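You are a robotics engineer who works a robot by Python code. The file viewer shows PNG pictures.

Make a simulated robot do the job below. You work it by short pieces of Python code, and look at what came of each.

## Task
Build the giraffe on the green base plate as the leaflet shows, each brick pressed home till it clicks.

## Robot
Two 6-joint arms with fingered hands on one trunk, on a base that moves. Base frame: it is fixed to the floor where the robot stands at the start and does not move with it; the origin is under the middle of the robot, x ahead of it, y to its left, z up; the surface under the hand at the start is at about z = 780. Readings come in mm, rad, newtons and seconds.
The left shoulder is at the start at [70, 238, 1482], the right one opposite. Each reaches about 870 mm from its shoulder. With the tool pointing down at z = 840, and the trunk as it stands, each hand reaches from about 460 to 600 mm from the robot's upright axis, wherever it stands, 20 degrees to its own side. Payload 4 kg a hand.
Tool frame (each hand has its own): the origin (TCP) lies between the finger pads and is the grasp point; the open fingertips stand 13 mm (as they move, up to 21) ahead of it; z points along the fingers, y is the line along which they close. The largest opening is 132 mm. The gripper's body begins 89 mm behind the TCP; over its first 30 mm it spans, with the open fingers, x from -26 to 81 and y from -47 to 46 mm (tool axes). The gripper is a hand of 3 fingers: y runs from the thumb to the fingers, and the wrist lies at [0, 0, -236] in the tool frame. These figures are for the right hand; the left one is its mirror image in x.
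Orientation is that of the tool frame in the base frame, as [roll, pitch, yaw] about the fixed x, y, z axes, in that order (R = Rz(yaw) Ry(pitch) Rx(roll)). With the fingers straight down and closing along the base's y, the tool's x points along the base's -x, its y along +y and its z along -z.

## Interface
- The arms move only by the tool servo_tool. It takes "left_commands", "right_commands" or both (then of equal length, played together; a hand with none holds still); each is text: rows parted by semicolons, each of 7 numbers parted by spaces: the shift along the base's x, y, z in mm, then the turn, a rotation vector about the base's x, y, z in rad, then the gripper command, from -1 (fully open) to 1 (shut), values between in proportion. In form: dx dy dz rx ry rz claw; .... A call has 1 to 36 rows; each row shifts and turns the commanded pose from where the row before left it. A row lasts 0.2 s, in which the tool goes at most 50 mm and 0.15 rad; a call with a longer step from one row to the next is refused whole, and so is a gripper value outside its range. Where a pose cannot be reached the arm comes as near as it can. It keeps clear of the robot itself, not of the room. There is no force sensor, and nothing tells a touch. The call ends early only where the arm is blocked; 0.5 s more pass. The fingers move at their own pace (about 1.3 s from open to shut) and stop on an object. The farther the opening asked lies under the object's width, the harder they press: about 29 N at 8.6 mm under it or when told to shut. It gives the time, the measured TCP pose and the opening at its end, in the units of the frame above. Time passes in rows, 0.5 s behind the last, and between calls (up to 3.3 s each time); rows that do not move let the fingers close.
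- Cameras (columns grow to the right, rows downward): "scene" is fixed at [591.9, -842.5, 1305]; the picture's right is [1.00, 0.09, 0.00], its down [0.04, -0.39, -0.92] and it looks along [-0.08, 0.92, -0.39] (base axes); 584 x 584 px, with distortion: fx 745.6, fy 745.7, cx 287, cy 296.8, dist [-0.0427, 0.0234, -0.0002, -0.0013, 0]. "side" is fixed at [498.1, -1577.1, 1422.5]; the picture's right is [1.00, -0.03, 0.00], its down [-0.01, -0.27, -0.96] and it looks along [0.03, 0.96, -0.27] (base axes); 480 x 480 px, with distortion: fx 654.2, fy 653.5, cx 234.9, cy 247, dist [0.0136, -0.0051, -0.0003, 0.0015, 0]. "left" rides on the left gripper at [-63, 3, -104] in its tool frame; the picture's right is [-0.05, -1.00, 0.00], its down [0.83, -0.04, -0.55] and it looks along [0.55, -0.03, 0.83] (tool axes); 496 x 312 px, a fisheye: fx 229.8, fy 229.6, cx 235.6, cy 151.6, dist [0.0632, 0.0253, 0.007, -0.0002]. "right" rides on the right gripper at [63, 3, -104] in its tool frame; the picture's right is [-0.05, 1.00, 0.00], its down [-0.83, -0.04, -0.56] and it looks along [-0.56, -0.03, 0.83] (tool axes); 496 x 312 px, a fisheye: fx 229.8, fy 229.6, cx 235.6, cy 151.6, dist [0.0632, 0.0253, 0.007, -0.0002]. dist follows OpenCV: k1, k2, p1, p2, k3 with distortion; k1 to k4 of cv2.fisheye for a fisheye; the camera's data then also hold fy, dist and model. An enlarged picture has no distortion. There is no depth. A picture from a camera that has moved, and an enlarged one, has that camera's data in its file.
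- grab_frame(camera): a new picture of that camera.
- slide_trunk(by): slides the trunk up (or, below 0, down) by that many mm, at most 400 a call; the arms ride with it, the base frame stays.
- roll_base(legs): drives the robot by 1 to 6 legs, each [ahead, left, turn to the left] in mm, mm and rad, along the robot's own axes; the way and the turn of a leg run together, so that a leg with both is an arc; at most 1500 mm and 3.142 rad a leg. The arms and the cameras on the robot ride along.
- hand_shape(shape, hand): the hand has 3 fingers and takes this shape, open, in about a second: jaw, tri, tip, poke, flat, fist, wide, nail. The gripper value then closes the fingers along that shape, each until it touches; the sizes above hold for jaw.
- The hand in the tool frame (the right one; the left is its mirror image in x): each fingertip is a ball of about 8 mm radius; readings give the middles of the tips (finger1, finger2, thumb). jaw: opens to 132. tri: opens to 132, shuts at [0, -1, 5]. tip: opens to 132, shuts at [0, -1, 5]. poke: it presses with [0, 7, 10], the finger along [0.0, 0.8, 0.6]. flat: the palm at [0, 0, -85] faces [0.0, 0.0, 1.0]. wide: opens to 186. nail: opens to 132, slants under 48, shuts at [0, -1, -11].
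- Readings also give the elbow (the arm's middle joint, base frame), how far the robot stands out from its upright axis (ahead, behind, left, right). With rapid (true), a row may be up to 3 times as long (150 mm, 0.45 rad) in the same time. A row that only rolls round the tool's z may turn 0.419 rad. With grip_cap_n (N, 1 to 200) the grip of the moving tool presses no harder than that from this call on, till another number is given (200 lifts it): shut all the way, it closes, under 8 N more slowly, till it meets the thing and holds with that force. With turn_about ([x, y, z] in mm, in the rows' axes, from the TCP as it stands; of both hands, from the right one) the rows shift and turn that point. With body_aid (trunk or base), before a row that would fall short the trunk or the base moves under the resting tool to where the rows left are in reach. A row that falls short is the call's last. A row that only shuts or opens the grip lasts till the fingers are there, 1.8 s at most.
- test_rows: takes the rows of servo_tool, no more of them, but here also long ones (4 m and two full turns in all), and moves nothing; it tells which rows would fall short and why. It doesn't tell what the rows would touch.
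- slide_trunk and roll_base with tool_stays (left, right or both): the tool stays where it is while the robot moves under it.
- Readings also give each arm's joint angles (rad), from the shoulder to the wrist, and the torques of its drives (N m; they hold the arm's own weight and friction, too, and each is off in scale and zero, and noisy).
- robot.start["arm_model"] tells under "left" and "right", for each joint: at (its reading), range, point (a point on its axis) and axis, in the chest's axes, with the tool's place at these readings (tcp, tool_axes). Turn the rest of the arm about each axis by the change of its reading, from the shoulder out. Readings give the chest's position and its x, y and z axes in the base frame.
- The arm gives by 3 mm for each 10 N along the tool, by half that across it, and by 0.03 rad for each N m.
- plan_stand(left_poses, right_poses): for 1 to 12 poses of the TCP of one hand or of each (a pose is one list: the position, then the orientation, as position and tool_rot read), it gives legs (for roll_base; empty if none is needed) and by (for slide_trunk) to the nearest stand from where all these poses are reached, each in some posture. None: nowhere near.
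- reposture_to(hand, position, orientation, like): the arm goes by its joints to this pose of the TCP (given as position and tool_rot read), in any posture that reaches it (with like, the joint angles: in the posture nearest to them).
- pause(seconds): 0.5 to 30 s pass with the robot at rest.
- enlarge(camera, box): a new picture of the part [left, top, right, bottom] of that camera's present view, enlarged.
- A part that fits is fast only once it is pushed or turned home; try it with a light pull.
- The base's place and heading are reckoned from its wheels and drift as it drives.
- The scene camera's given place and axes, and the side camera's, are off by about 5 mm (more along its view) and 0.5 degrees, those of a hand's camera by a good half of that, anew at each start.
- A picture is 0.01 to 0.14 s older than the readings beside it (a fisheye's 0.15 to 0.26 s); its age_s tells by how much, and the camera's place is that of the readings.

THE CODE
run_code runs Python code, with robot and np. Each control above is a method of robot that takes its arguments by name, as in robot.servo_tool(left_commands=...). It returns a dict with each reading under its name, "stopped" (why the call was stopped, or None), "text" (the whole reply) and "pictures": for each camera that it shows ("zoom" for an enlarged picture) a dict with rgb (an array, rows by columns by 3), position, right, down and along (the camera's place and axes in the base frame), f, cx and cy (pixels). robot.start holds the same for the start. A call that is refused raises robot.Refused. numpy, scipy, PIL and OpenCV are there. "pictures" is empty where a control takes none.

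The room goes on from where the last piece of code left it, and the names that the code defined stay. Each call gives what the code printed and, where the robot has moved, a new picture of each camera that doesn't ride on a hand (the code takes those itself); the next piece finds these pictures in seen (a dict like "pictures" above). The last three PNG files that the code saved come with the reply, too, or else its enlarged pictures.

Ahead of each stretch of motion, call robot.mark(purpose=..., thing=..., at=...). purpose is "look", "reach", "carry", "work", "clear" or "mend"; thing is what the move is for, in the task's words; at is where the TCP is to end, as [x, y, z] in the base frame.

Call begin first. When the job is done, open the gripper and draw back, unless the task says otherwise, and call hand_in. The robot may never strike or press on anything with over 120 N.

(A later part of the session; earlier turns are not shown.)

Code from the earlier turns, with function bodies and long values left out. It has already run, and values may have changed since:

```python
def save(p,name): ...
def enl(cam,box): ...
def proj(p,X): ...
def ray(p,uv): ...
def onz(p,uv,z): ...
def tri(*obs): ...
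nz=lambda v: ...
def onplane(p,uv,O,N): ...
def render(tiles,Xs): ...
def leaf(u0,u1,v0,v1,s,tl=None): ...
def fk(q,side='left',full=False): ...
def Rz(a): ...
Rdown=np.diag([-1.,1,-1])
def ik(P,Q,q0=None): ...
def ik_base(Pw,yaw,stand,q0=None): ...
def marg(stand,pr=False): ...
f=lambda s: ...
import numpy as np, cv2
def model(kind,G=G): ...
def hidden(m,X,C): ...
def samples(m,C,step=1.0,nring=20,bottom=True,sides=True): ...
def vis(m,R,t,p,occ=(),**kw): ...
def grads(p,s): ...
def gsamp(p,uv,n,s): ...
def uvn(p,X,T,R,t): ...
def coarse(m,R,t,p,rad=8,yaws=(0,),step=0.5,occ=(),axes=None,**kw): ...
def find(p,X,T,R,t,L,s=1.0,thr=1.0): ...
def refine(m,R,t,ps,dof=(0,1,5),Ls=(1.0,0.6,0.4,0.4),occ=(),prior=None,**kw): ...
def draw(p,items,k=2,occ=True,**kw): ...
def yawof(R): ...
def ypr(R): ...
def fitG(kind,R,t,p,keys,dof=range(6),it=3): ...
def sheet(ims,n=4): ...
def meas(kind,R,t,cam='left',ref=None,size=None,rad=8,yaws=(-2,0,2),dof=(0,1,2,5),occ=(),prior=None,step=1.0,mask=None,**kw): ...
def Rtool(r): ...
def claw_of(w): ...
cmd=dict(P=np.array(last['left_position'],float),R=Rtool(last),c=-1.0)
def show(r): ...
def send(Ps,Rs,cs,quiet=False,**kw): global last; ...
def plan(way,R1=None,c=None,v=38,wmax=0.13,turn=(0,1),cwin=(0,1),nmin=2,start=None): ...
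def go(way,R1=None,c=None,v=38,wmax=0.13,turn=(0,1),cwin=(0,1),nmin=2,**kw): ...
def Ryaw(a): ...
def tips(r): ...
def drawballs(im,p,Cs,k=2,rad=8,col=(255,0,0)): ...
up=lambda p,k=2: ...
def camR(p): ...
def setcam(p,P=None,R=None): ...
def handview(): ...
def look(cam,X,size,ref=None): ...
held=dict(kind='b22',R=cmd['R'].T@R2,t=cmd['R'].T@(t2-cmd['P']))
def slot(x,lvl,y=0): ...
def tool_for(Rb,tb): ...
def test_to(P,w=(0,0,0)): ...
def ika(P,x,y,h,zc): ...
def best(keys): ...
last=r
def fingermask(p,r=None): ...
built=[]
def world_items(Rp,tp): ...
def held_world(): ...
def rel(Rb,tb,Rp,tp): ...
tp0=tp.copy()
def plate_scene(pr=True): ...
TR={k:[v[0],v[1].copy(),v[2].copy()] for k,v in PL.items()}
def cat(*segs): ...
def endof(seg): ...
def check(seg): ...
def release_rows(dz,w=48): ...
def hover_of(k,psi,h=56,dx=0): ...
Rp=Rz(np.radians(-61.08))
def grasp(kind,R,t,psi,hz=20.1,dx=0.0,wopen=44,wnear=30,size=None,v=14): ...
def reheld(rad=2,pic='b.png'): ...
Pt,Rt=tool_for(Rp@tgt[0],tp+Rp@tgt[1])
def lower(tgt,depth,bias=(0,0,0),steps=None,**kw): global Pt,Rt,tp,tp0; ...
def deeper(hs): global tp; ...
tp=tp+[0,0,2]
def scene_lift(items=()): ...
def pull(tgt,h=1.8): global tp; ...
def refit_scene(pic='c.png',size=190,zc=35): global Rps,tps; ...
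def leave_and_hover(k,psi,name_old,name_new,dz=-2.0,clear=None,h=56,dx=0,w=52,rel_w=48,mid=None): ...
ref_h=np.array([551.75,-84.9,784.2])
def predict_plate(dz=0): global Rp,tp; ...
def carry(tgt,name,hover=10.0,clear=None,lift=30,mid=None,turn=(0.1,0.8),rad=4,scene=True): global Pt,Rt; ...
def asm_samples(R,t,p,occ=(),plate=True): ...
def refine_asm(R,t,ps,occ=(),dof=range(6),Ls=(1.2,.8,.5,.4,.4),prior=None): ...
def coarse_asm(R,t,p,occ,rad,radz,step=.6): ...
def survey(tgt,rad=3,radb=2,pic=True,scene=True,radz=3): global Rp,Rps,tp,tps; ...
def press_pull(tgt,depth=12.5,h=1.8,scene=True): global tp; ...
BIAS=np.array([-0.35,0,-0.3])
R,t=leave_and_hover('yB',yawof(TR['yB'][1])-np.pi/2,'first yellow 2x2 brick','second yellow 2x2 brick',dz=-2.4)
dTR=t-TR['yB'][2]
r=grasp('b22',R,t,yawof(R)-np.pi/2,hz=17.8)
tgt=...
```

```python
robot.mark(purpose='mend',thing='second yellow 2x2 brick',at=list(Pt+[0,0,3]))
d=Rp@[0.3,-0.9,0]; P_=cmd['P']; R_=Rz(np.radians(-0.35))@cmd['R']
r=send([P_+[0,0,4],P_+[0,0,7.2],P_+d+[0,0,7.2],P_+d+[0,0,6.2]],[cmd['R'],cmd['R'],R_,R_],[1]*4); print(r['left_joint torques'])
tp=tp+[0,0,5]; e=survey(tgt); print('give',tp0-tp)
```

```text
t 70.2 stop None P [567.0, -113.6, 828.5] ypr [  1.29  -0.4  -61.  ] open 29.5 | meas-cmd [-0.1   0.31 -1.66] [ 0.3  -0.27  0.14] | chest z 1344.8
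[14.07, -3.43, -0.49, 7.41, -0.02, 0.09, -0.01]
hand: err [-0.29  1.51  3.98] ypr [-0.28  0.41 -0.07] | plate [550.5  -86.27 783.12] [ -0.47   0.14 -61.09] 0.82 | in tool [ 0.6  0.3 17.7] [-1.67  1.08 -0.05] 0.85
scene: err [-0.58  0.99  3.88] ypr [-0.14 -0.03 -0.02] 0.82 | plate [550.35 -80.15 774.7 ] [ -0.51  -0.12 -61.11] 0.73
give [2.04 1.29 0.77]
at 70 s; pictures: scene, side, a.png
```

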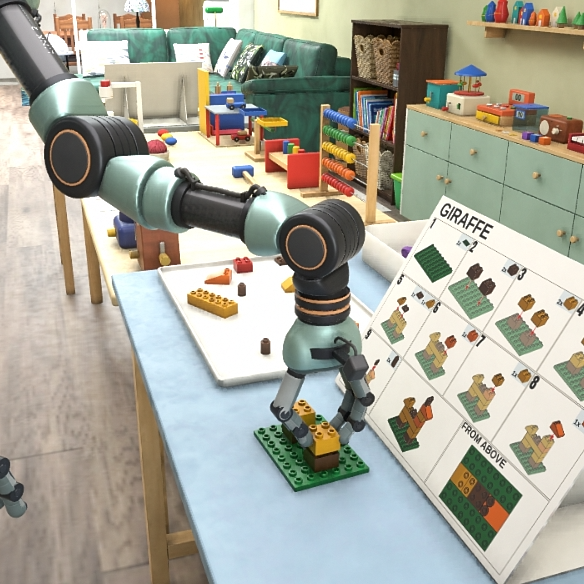

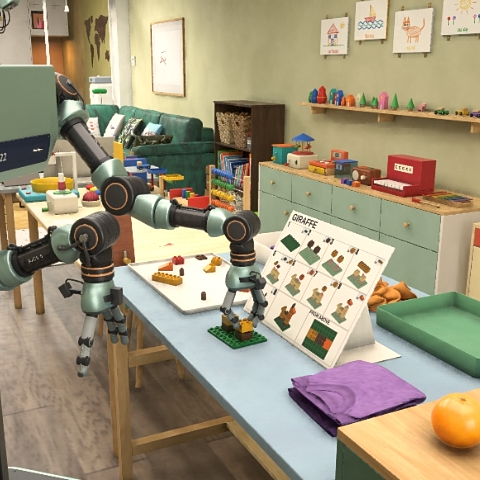

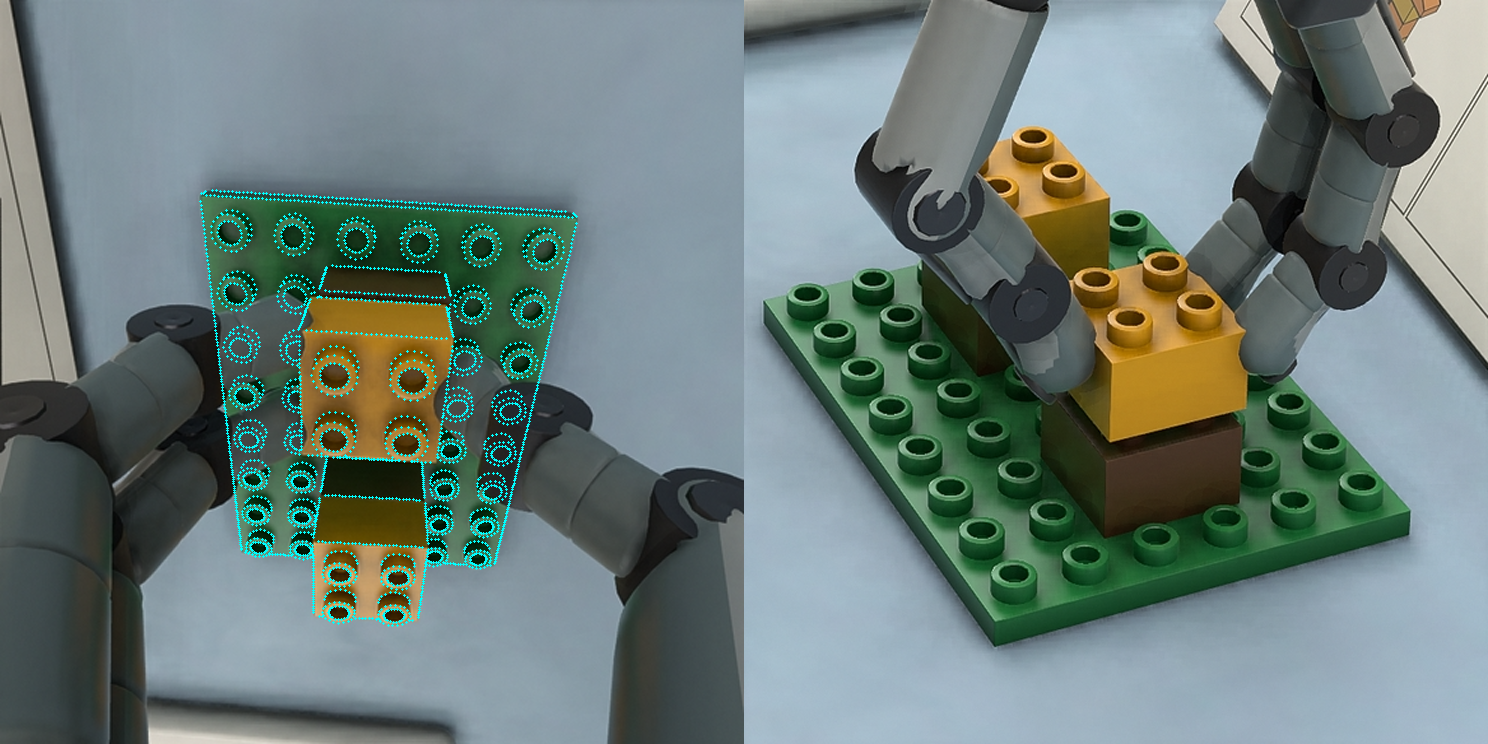

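```python
r=robot.pause(seconds=0.5); show(r); print(r['left_joint torques']); e=survey(tgt); print('give',tp0-tp)
print(robot.grab_frame(camera='left')['text'], robot.grab_frame(camera='left')['taken'])
```

```text
t 70.7 stop None P [567.1, -113.7, 828.5] ypr [  1.29  -0.4  -61.  ] open 29.5 | meas-cmd [ 0.    0.21 -1.66] [ 0.3  -0.27  0.14] | chest z 1344.9
[13.64, -2.62, -0.55, 7.18, 0.08, 0.1, -0.08]
hand: err [-0.39  0.75  3.75] ypr [-0.3   0.49 -0.04] | plate [551.17 -86.01 783.41] [ -0.51   0.14 -61.1 ] 0.82 | in tool [ 0.6   0.27 17.64] [-1.73  1.16 -0.03] 0.84
scene: err [-0.27  0.97  4.01] ypr [-0.14 -0.05  0.01] 0.82 | plate [550.35 -80.16 774.7 ] [ -0.51  -0.12 -61.11] 0.73
give [1.37 1.03 0.49]
taken
at 71 s; pictures: scene, side, a.png
```

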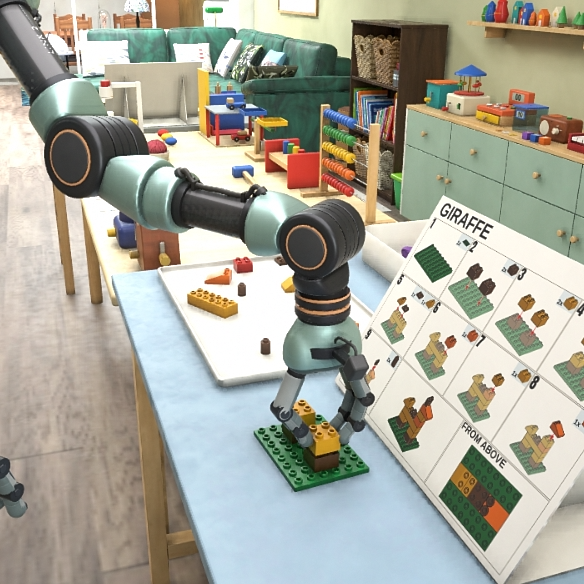

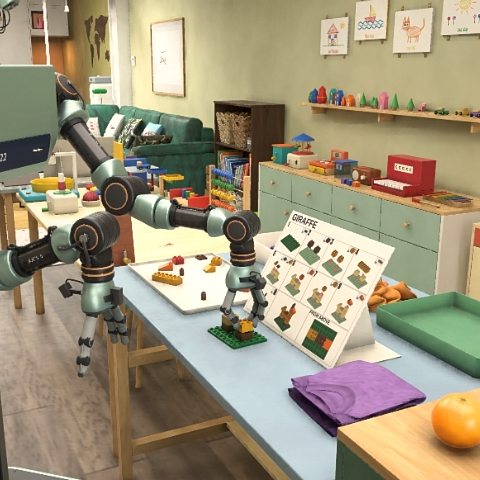

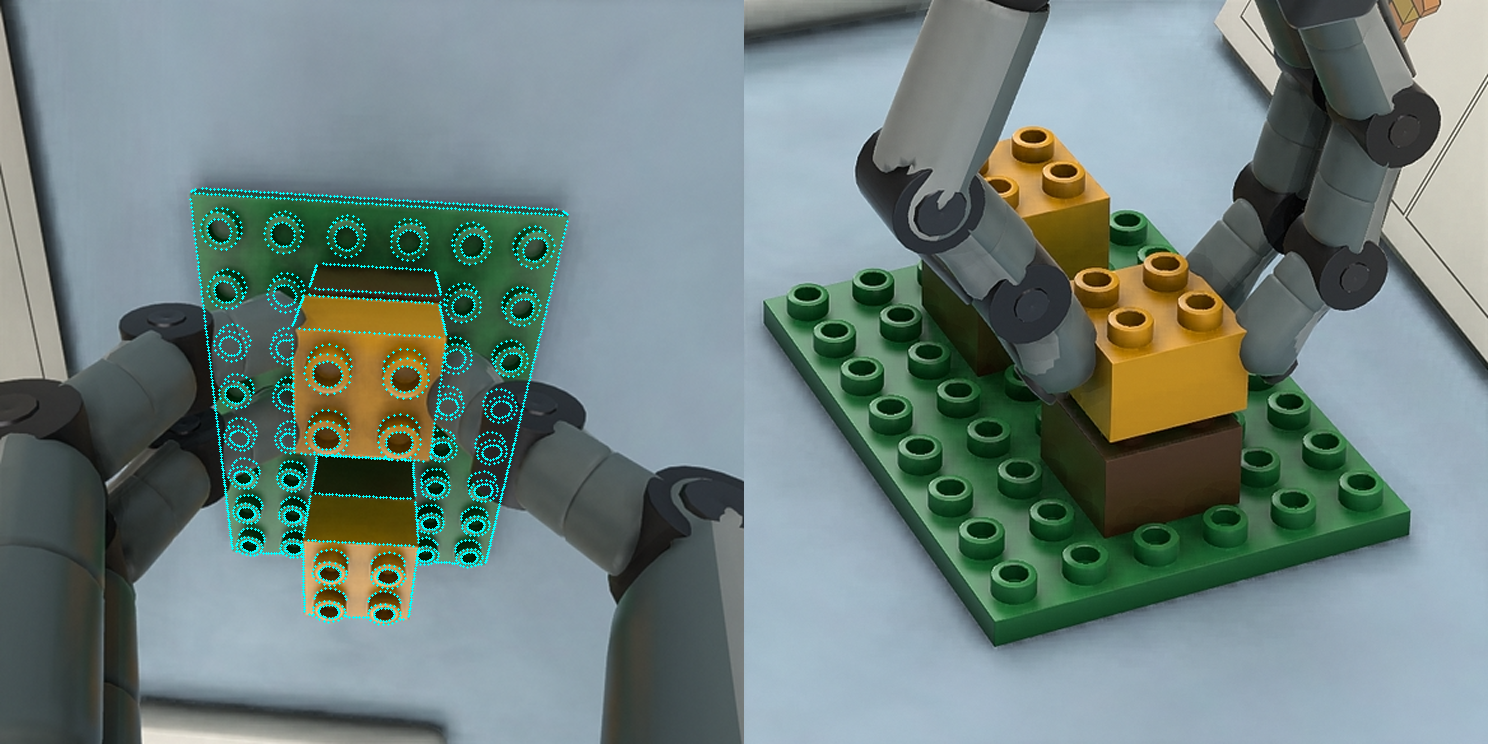

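```python
_survey=survey
def survey(tgt,wait=True,**kw):
    if wait: r=robot.pause(seconds=0.5)
    return _survey(tgt,**kw)
d=Rp@[0.0,-0.9,0]; P_=cmd['P']; R_=cmd['R']
r=send([P_+d*0.6+[0,0,.9],P_+d+[0,0,.9],P_+d+[0,0,0],P_+d+[0,0,-2],P_+d+[0,0,-4]],[R_]*5,[1]*5); print(r['left_joint torques'])
tp=tp+[0,0,-3]; e=survey(tgt); print('give',tp0-tp)
```

```text
t 72.2 stop None P [566.8, -114.2, 828.1] ypr [  1.29  -0.52 -61.  ] open 29.5 | meas-cmd [0.49 0.14 1.93] [ 0.2  -0.32  0.14] | chest z 1345.0
[12.87, -2.13, -0.54, 5.73, 0.03, 0.27, 0.01]
hand: err [-0.44 -0.01  2.92] ypr [-0.37  0.93  0.1 ] | plate [551.04 -85.97 780.5 ] [ -0.53   0.14 -61.23] 0.8 | in tool [ 0.75  0.24 17.37] [-1.82  1.61 -0.04] 0.78
scene: err [-0.32  0.21  3.11] ypr [-0.19  0.44  0.11] 0.81 | plate [550.38 -80.28 774.7 ] [ -0.51  -0.12 -61.23] 0.74
give [1.5  1.   3.39]
at 73 s; pictures: scene, side, a.png
```

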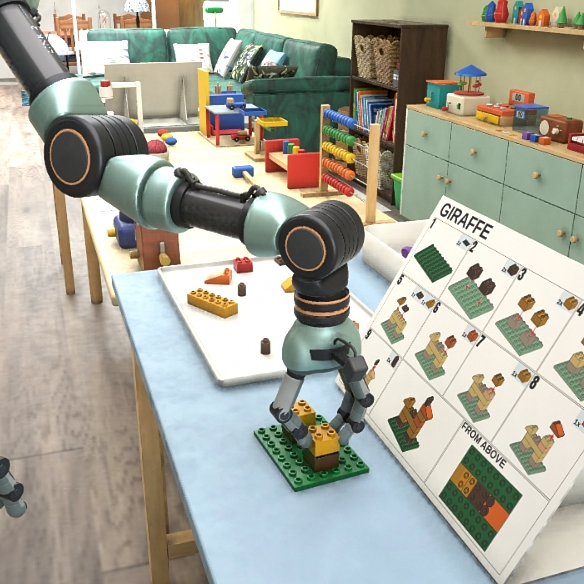

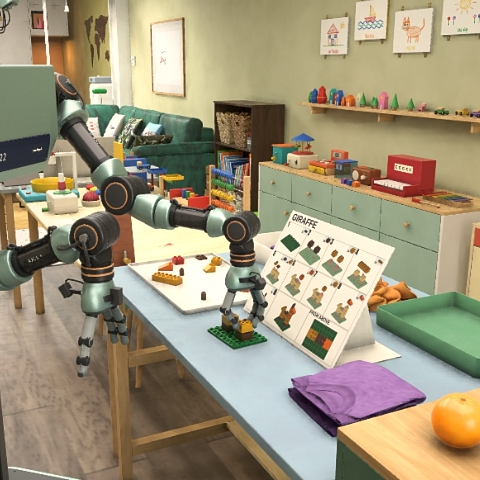

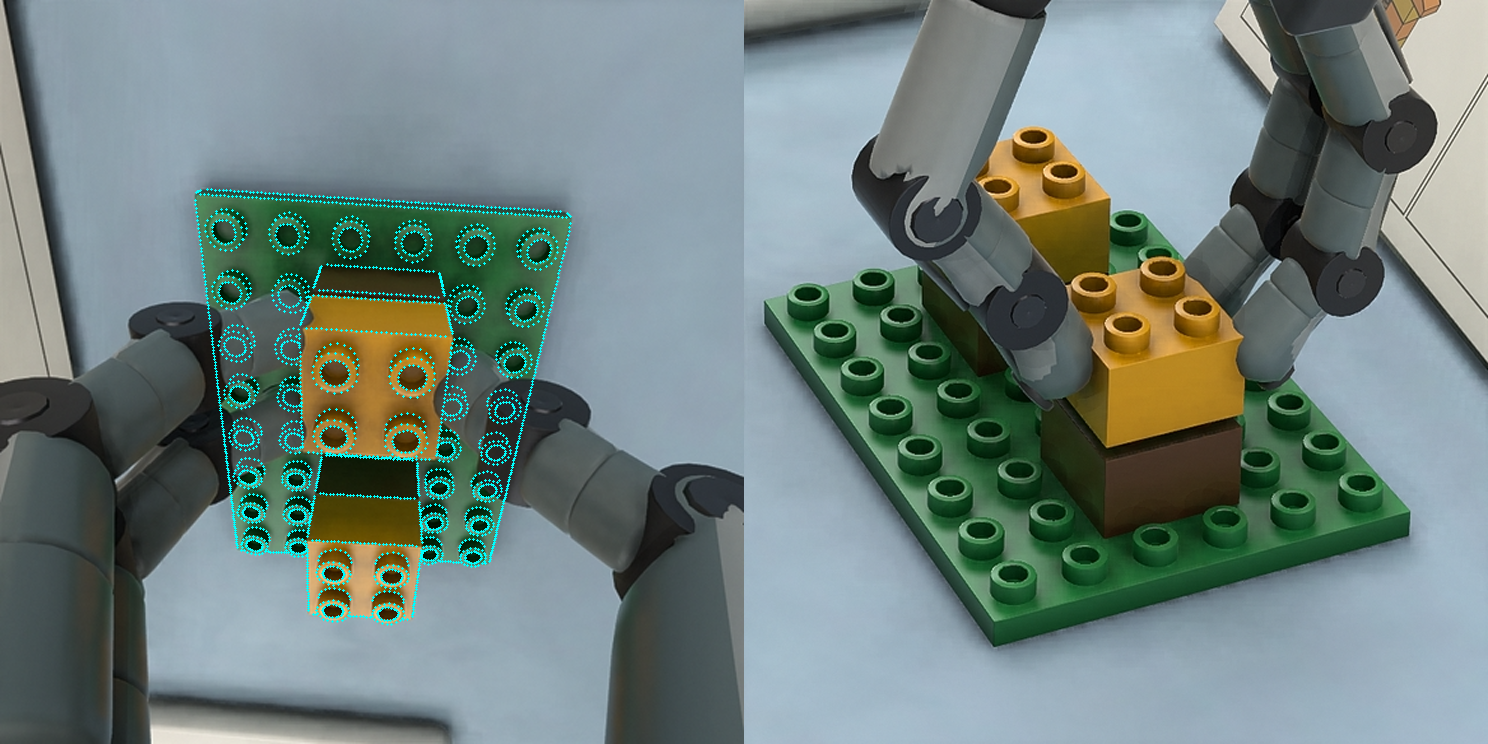

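```python
robot.mark(purpose='work',thing='press second yellow 2x2 brick home',at=list(Pt))
e=press_pull(tgt,h=1.5)
```

```text
t 75.1 stop None P [567.1, -114.3, 825.2] ypr [  1.12  -0.46 -60.94] open 29.5 | meas-cmd [ 0.79  0.04 -3.25] [ 0.17 -0.14  0.19] | chest z 1343.4
[14.59, -3.42, -0.48, 6.66, -0.01, 0.0, 0.01]
hand: err [-0.41 -0.02 -0.42] ypr [-0.06  0.71  0.11] | plate [551.25 -86.61 785.44] [ -0.89  -0.72 -61.23] 0.77 | in tool [ 0.45  0.23 17.6 ] [-1.87  0.52 -0.01] 0.81
plate lifted by 1.5426110225000684
at 76 s; pictures: scene, side, a.png, b.png
```

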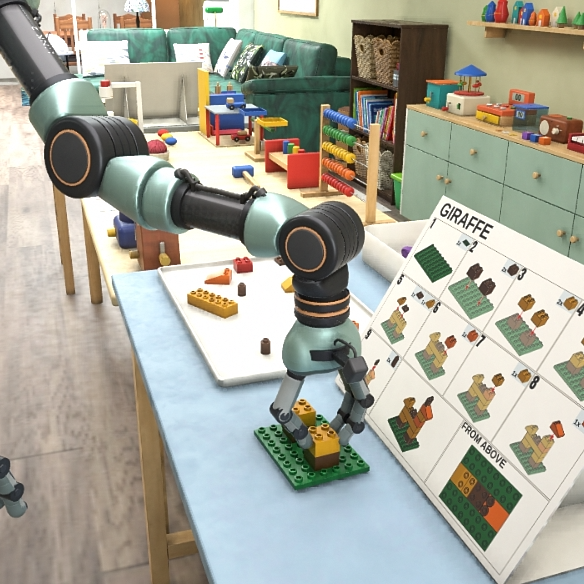

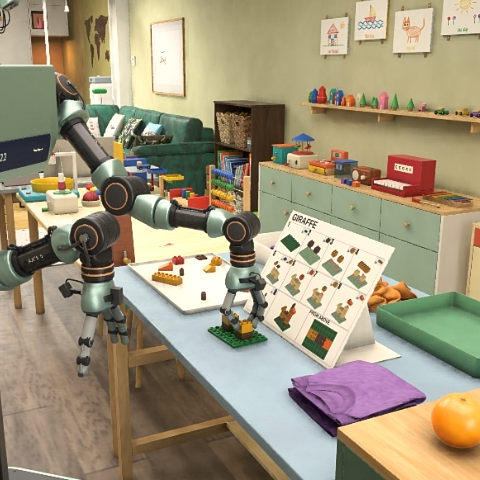

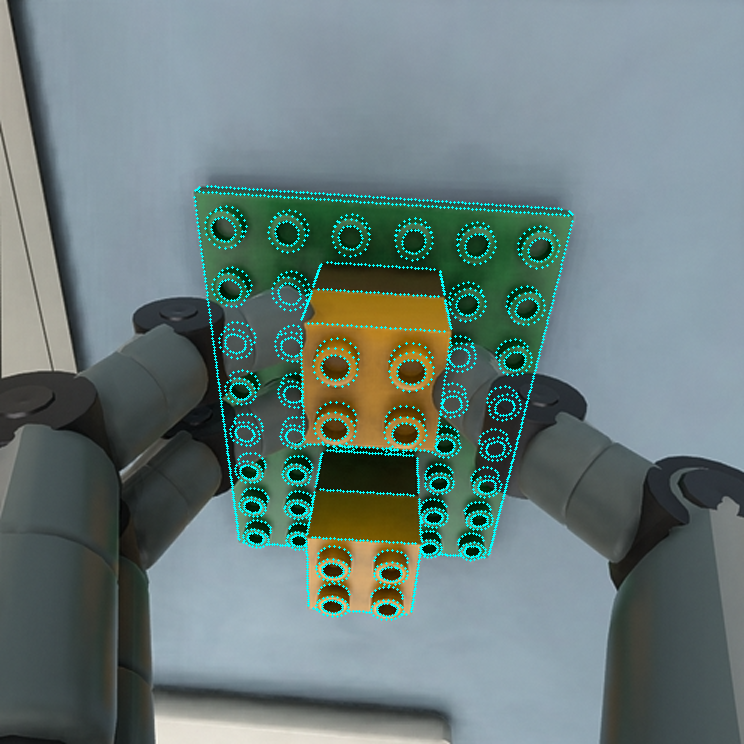

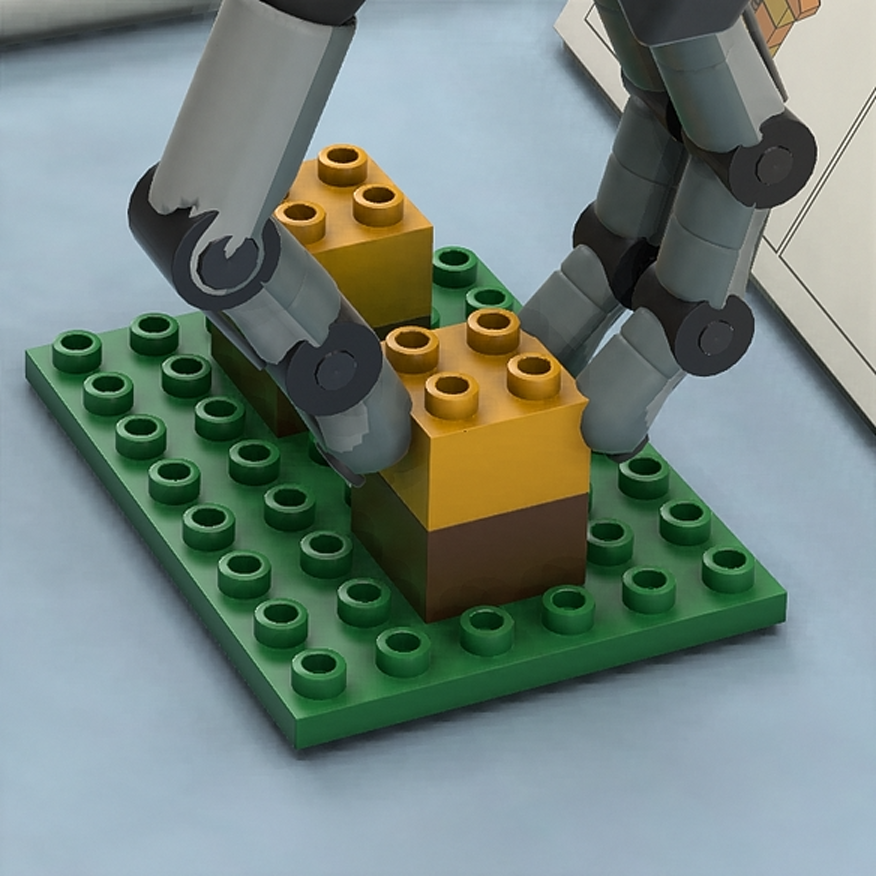

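```python
built.append(('b22',np.eye(3),slot(32,1)))
print(last['chest position'],last['chest axes'][0])
stand=(-50.4,-58.5,-0.319)
def pp_(x,z,y=0): q=ref_h+Rz(-1.066)@[x,y,0]; return (q[0],q[1],z)
T_={'long pick':(352,321,805),'long hov':(352,321,846),'long lift':(360,290,862),'long place':pp_(0,830),'long hi':pp_(0,880),'ys pick':(480,425,805),'ys hov':(480,425,860),'tail':pp_(-40,855),'tail hi':pp_(-40,905),'pl pick':(453,568,795),'pl hov':(453,568,850),'pl place':pp_(0,845),'or':(585,238,805),'neck1':pp_(32,855),'neck hi':pp_(32,925),'yC':(503,500,805),'os':(345,449,805),'os hov':(345,449,850),'h1':(392,388,850),'head':pp_(30,895),'horn hi':pp_(24,975,-8),'horn':pp_(24,915,-8)}
Zs=np.array([1280,1300,1320,1344,1380,1400,1420,1440,1460,1480.])
print(' '*11,Zs)
for k,v in T_.items(): print('%-11s'%k,np.round(ika(v,*stand,Zs)[0]))
```

```text
[-50.2, -61.3, 1343.4] [0.9492, -0.3145, -0.0025]
            [1280. 1300. 1320. 1344. 1380. 1400. 1420. 1440. 1460. 1480.]
long pick   [-16.  -9.  -1.  10.  27.  38.  50.  62.  75.  88.]
long hov    [-30. -24. -17.  -8.   7.  17.  27.  38.  49.  61.]
long lift   [-25. -19. -13.  -5.  10.  19.  28.  38.  49.  60.]
long place  [ 21.  24.  27.  32.  30.  19.   8.  -4. -16. -28.]
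long hi     [17. 19. 20. 23. 29. 33. 35. 24. 13.  2.]
ys pick     [ 15.  23.  32.  43.  46.  34.  22.   9.  -3. -17.]
ys hov      [-3.  3. 10. 19. 34. 44. 54. 43. 31. 19.]
tail        [27. 31. 32. 35. 41. 45. 49. 37. 25. 13.]
tail hi     [-13.   3.  19.  30.  34.  36.  39.  43.  48.  43.]
pl pick     [ 22.  15.   6.  -5. -24. -34. -46. -57. -69. -82.]
pl hov      [  1.   8.  15.  20.   4.  -6. -16. -26. -37. -49.]
pl place    [ 20.  22.  25.  29.  37.  27.  16.   5.  -7. -19.]
or          [ 76.  67.  57.  45.  26.  15.   3.  -9. -22. -35.]
neck1       [ 14.  17.  20.  25.  19.   9.  -1. -12. -23. -34.]
neck hi     [10. 11. 12. 13. 18. 22. 26. 23. 14.  4.]
yC          [ 30.  31.  22.  11.  -8. -18. -30. -41. -53. -66.]
os          [-32. -25. -16.  -6.  13.  24.  35.  48.  57.  42.]
os hov      [-47. -41. -34. -25. -10.  -0.  10.  21.  32.  45.]
h1          [-31. -25. -18.  -9.   6.  16.  26.  37.  49.  61.]
head        [ 11.  12.  14.  17.  24.  29.  20.  11.   0. -10.]
horn hi     [-29. -16.  -2.   3.   4.   6.   8.  11.  14.  19.]
horn        [ 3.  3.  4.  6. 11. 14. 19. 24. 19.  8.]
at 76 s; pictures: none, as the robot has not moved
```

```python
def trunk(by,**kw):
    global last
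    r=robot.slide_trunk(by=by,**kw); last=r
    if not kw: cmd['P']=cmd['P']+[0,0,by]
    show(r); return r
def hover_measure(k,rad=7):
    robot.pause(seconds=0.5)
    kind=TR[k][0]; H=handview(); R,t,p,i=meas(kind,TR[k][1],TR[k][2]+dTR,ref=H,rad=rad); print(k,t,t-TR[k][2],ypr(R),i); save(draw(p,[(model(kind),R,t)],k=1),'a.png'); return R,t
robot.mark(purpose='clear',thing='second yellow 2x2 brick',at=list(cmd['P']+[0,0,54])); send(*release_rows(-1.8)); trunk(56)
TR['long'][1]=Rz(np.radians(143.5-180)); psi=yawof(TR['long'][1]); hv=hover_of('long',psi,54)+dTR; P0=cmd['P']
s=plan([P0+[-45,90,2],np.r_[hv[:2]+0.2*(P0[:2]-hv[:2]),862],hv],Ryaw(psi),claw_of(50),turn=(0.1,0.9))
if check(s):
    robot.mark(purpose='reach',thing='long yellow 2x6 brick',at=list(hv-[0,0,36])); send(*s); R,t=hover_measure('long'); refit_scene(); save(handview(),'b.png')
```

```text
t 77.1 stop None P [566.2, -113.5, 823.4] ypr [  1.12  -0.34 -60.94] open 46.9 | meas-cmd [-0.11  0.84 -3.25] [ 0.27 -0.09  0.19] | chest z 1343.6
t 78.4 stop None P [565.9, -113.7, 879.0] ypr [  1.12  -0.34 -60.94] open 47.7 | meas-cmd [-0.41  0.64 -3.65] [ 0.27 -0.09  0.19] | chest z 1399.7
t 82.5 stop None P [348.9, 322.6, 841.3] ypr [  0.03  -0.06 -36.53] open 49.4 | meas-cmd [-1.1   0.56 -2.16] [-0.01 -0.07 -0.03] | chest z 1399.6
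long [353.07 320.42 788.99] [ 1.25 -4.98  1.99] [  0.     0.   -36.58] {'n': 879, 'inl': 0.88, 'med': 0.22, 'sd': array([0.02, 0.01, 0.05, 0.02])}
scene plate [550.33 -79.94 774.7 ] [ -0.51  -0.12 -61.37] 0.88
    b22 [-32.     0.     6.25] dx,dz [0.01 0.39] 0.95
    b22 [32.    0.    6.25] dx,dz [0.04 0.39] 0.93
    b22 [-32.     0.    25.45] dx,dz [-0.1   0.16] 0.94
    b22 [32.    0.   25.45] dx,dz [0.09 0.13] 0.9
at 83 s; pictures: scene, side, a.png, c.png, b.png
```

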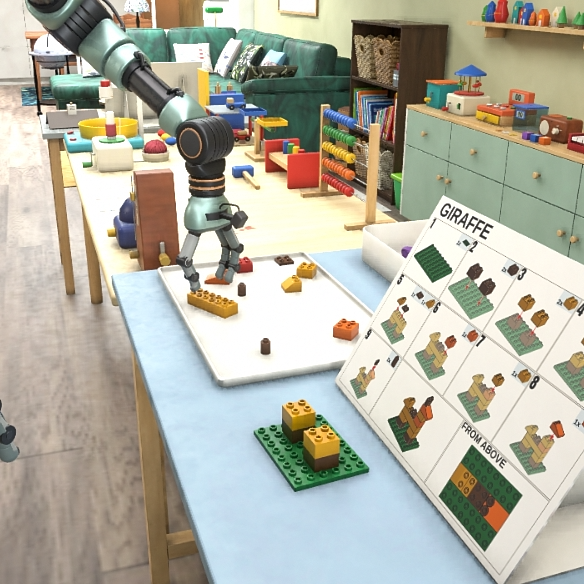

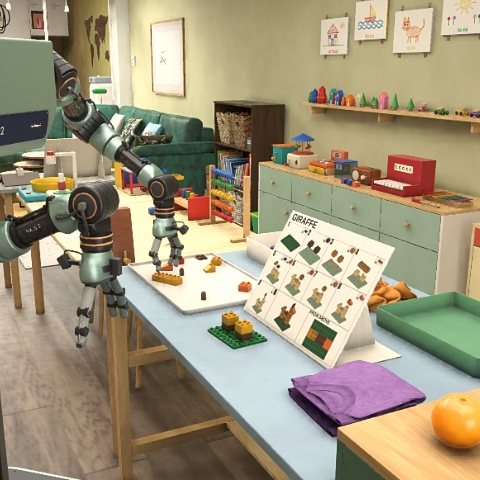

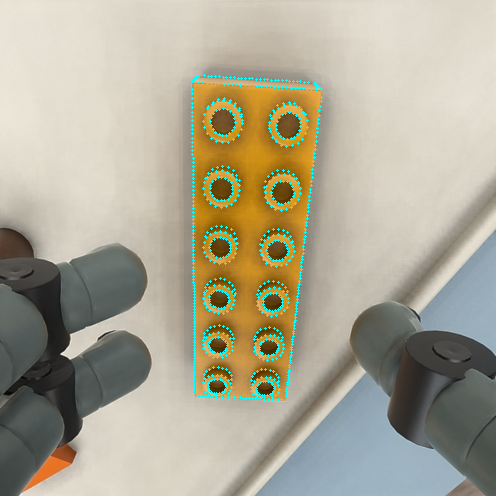

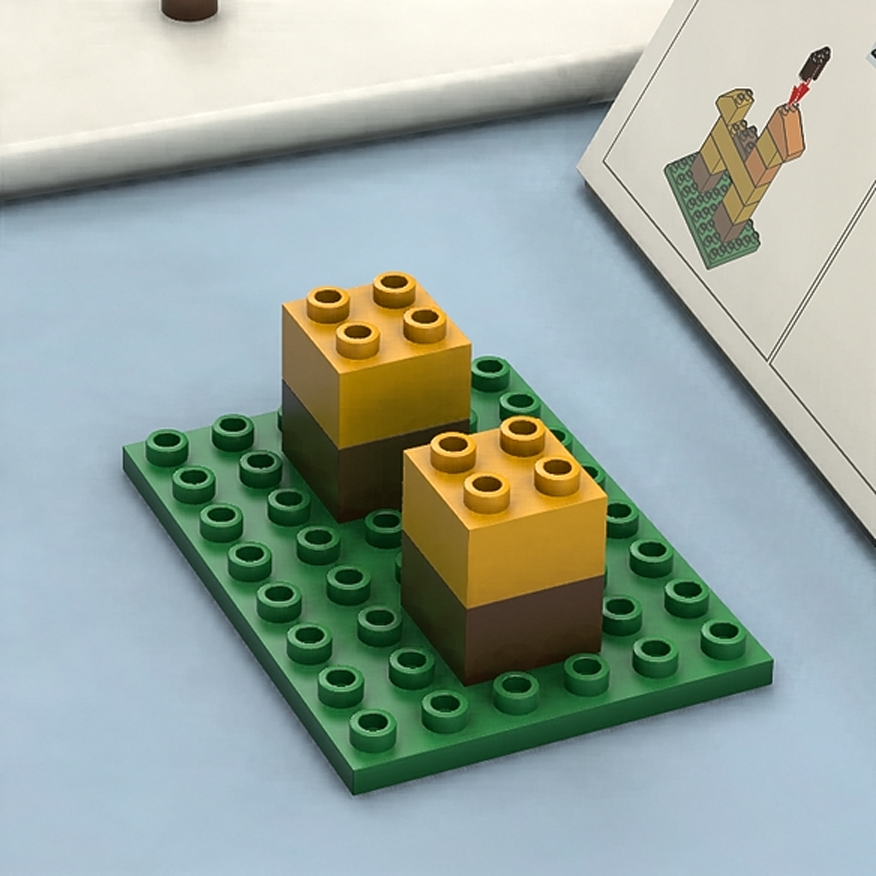

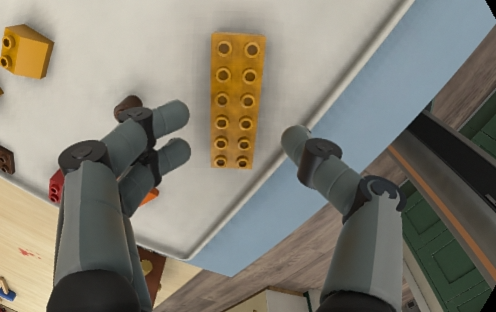

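```python
H=handview(); a_=onz(H,(238,193),793); b_=onz(H,(365,58),793); psi=yawof(R)
th=t+Ryaw(psi)@[0,-31,0]; dd=nz((b_-a_)[:2]); dist=abs(np.cross(dd,(th-a_)[:2])); print('thumb to rim',dist)
def grasp(kind,R,t,psi,hz=17.8,dx=0.0,wopen=44,wnear=30,size=None,v=14,Rpart=None):
    g=t+[0,0,hz]+Rz(psi)@[dx,0,0]-Ryaw(psi)@[0.1,-0.6,0]
    Ps,Rs,cs=plan([g],Ryaw(psi),claw_of(wopen),v=v)
    r=send(Ps+[g,g],Rs+[Rs[-1]]*2,cs+[claw_of(wnear),1.0]); print(r['left_fingertips'])
    H=handview(); R2,t2,p,i=meas(kind,Rz(psi) if Rpart is None else Rpart,t,ref=H,rad=3,dof=range(6),size=size)
    held.update(kind=kind,R=cmd['R'].T@R2,t=cmd['R'].T@(t2-cmd['P'])); print('in tool',held['t'],ypr(Rdown@held['R']),i)
    save(draw(p,[(model(kind),R2,t2)],k=1),'b.png'); return r
if dist>13:
    dTR=t-TR['long'][2]
    r=grasp('b26',R,t,psi,hz=18.2)
    if abs(held['t'][2]-18)<2 and 27<r['left_opening']<32:
        ref_h=np.array([551.1,-85.9,783.6]); ref_s=np.array([550.36,-80.2,774.7]); ref_dyaw=0.0
        predict_plate(); tgt=(np.eye(3),slot(0,2)); e=carry(tgt,'long yellow 2x6 brick',hover=9.5,mid=[(392,250,858)],clear=872)
```

```text
thumb to rim 27.67936622207004
t 86.0 stop None P [353.7, 321.4, 805.0] ypr [  0.03  -0.06 -36.53] open 28.9 | meas-cmd [ 0.19  0.56 -2.19] [-0.01 -0.07  0.05] | chest z 1399.6
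[[-12.4, 22.2, 4.5], [11.9, 21.8, 4.7], [0.3, -21.2, 2.8]]
in tool [ 0.97  0.23 17.29] [-1.33  0.39 -0.12] {'n': 865, 'inl': 0.91, 'med': 0.2, 'sd': array([0.03, 0.03, 0.04, 0.07, 0.06, 0.02])}
t 90.1 stop None P [551.3, -87.5, 852.9] ypr [  1.35  -0.11 -61.17] open 28.9 | meas-cmd [ 0.54 -1.12 -1.84] [0.25 0.12 0.09] | chest z 1399.5
[13.31, -2.16, -0.3, 7.36, 0.1, 0.06, -0.07] [[-12.4, 22.2, 4.5], [12.2, 20.7, 5.1], [0.7, -20.2, 3.4]]
hand: err [ 1.11 -0.27  9.19] ypr [ 0.02  0.18 -0.14] | plate [550.47 -84.55 783.46] [ -0.25  -0.29 -61.21] 0.8 | in tool [ 1.03  0.19 17.43] [-1.56  0.28 -0.1 ] 0.91
scene: err [ 1.19 -0.11  9.61] ypr [-0.02 -0.34 -0.1 ] 0.86 | plate [550.34 -79.84 774.7 ] [ -0.51  -0.12 -61.36] 0.73
at 91 s; pictures: scene, side, b.png, a.png
```

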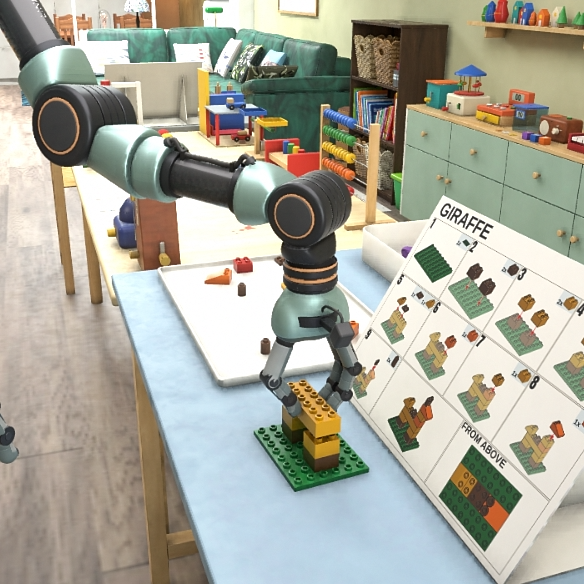

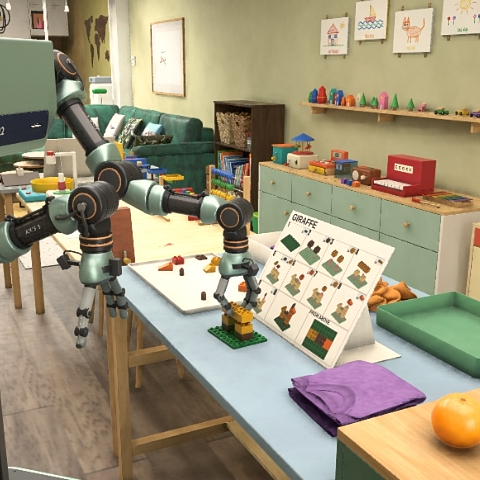

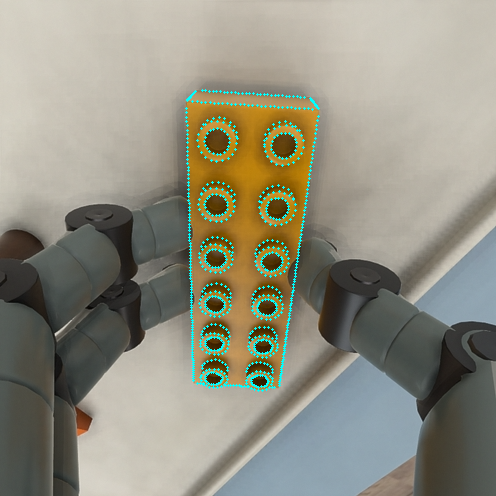

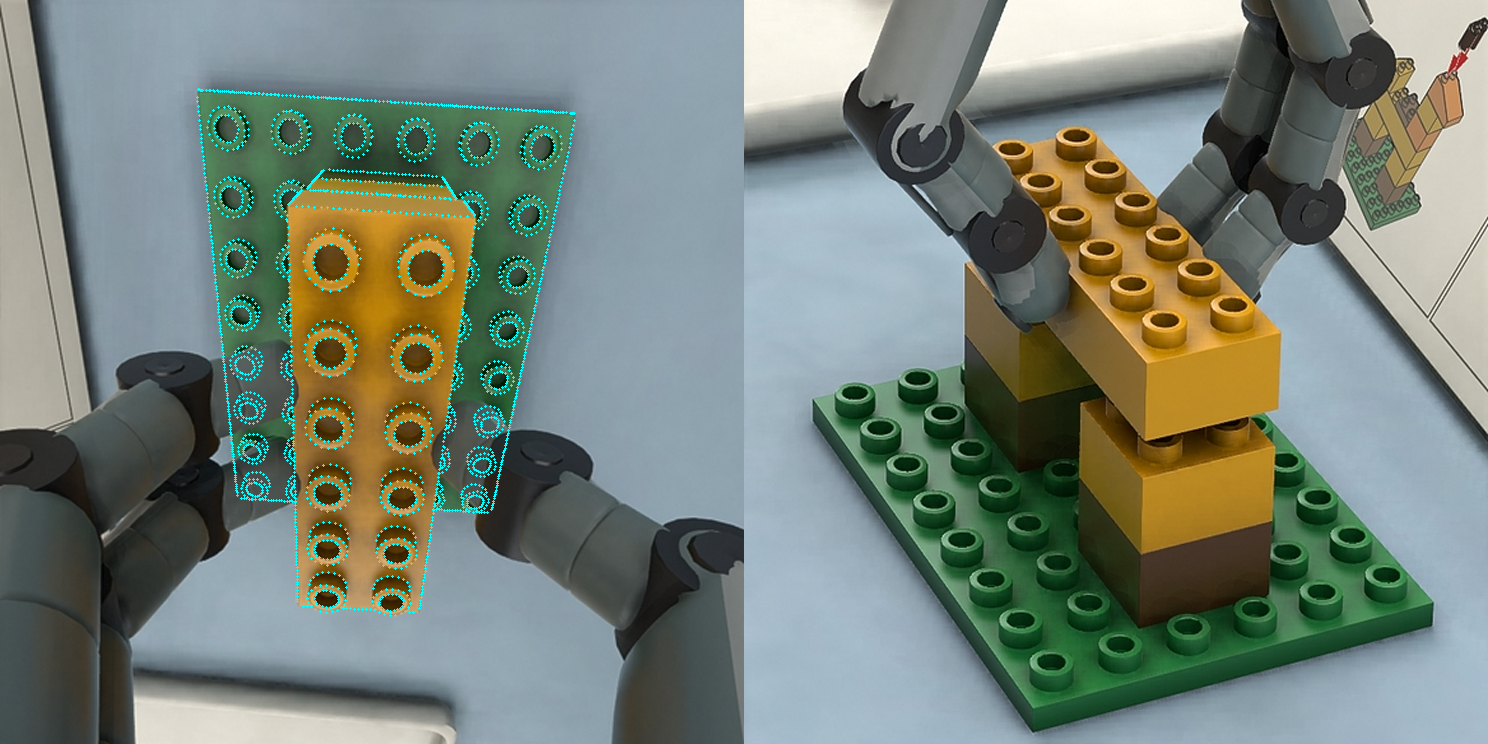

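```python
def approach(tgt,h=5.0,bias=(0,0,0),**kw):
    global Pt,Rt
    Pt,Rt=tool_for(Rp@tgt[0],tp+Rp@(tgt[1]+bias)); h0=cmd['P'][2]-Pt[2]
    send([Pt+[0,0,(h0+h)/2],Pt+[0,0,h]],[Rt]*2,[cmd['c']]*2); return survey(tgt,**kw)
robot.mark(purpose='work',thing='press long yellow 2x6 brick home',at=list(Pt))
BL=np.array([-0.2,0,-0.2])
e=approach(tgt,5.2,BL,pic=False)
if np.abs((e[0]-BL)[:2]).max()<1.0:
    lower(tgt,1,bias=BL,steps=[4.6,3,1,-1]); e=survey(tgt); print('give',tp0-tp)
```

```text
t 91.5 stop None P [550.1, -85.2, 848.3] ypr [  1.18  -0.57 -61.11] open 28.9 | meas-cmd [-0.23 -0.08 -2.24] [-0.06  0.12  0.  ] | chest z 1399.5
hand: err [-1.19  0.09  5.18] ypr [-0.25 -0.1  -0.15] | plate [551.01 -85.3  783.28] [  0.01  -0.19 -61.06] 0.8 | in tool [ 1.04  0.19 17.43] [-1.56  0.28 -0.1 ] 0.92
scene: err [-1.18  0.1   5.63] ypr [-0.24 -0.73 -0.09] 0.87 | plate [550.34 -79.84 774.7 ] [ -0.51  -0.12 -61.35] 0.72
t 93.2 stop None P [551.1, -87.3, 846.3] ypr [  1.64  -0.8  -60.77] open 28.9 | meas-cmd [ 0.41 -1.2   2.14] [-0.24 -0.22  0.2 ] | chest z 1400.6
[10.58, -1.9, -0.41, 4.36, 0.16, 0.44, 0.01] [[-12.4, 22.2, 4.5], [12.2, 20.7, 5.1], [0.7, -20.2, 3.4]]
hand: err [-0.07 -0.04  2.81] ypr [0.01 0.61 0.12] | plate [550.35 -84.67 779.75] [ -0.26   0.24 -61.28] 0.79 | in tool [ 1.43  0.11 16.95] [-1.82  1.33 -0.23] 0.91
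scene: err [-0.05 -0.01  3.3 ] ypr [0.03 0.05 0.17] 0.88 | plate [550.19 -80.52 774.7 ] [ -0.51  -0.12 -61.22] 0.72
give [ 0.67 -0.63  3.53]
at 94 s; pictures: scene, side, a.png
```

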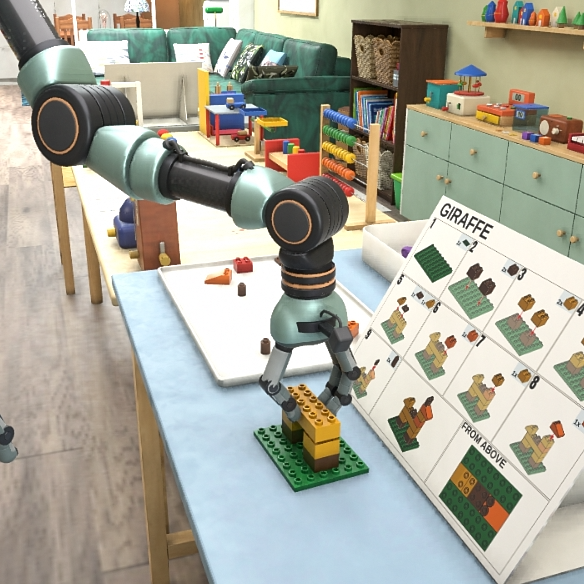

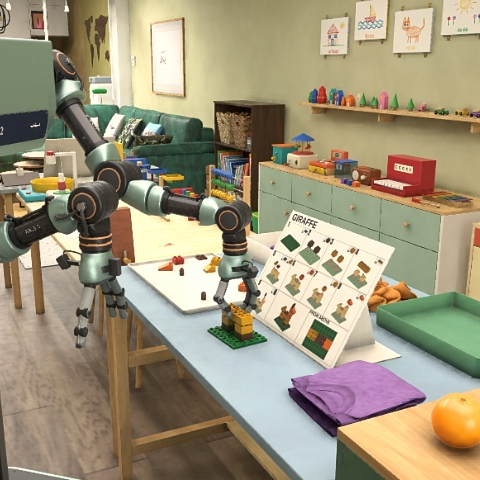

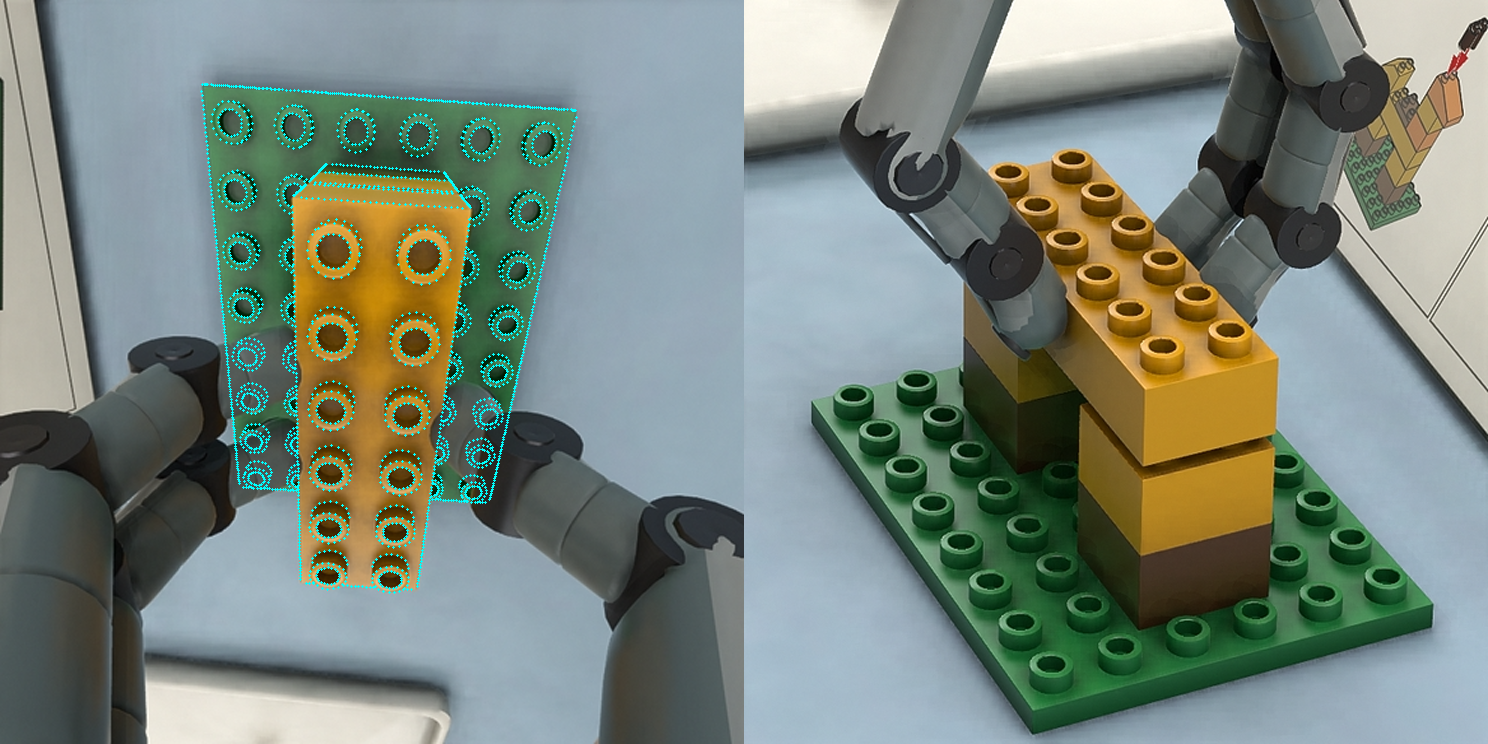

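```python
deeper([2.5,5,7.5,10,12,13]); tp=tp+[0,0,1]; e=survey(tgt); print('give',tp0-tp)
```

```text
t 95.1 stop None P [551.6, -87.7, 840.8] ypr [  1.92  -1.09 -60.65] open 29.9 | meas-cmd [ 0.91 -1.6   9.64] [-0.36 -0.61  0.32] | chest z 1399.9
[5.4, -1.24, -0.45, -0.23, 0.3, 0.86, 0.01] [[-11.6, 21.0, 4.2], [12.5, 21.3, 4.1], [0.7, -20.2, 3.4]]
hand: err [-0.02 -0.06 -0.4 ] ypr [-0.06  0.57  0.14] | plate [549.74 -84.55 771.17] [ -0.57   0.5  -61.28] 0.81 | in tool [ 1.58 -0.13 15.73] [-2.2   1.56 -0.22] 0.9
scene: err [-0.01 -0.05  0.06] ypr [-0.09  0.15  0.2 ] 0.9 | plate [550.27 -80.65 774.7 ] [ -0.51  -0.12 -61.22] 0.75
give [ 1.27 -0.75 12.11]
at 96 s; pictures: scene, side, a.png
```

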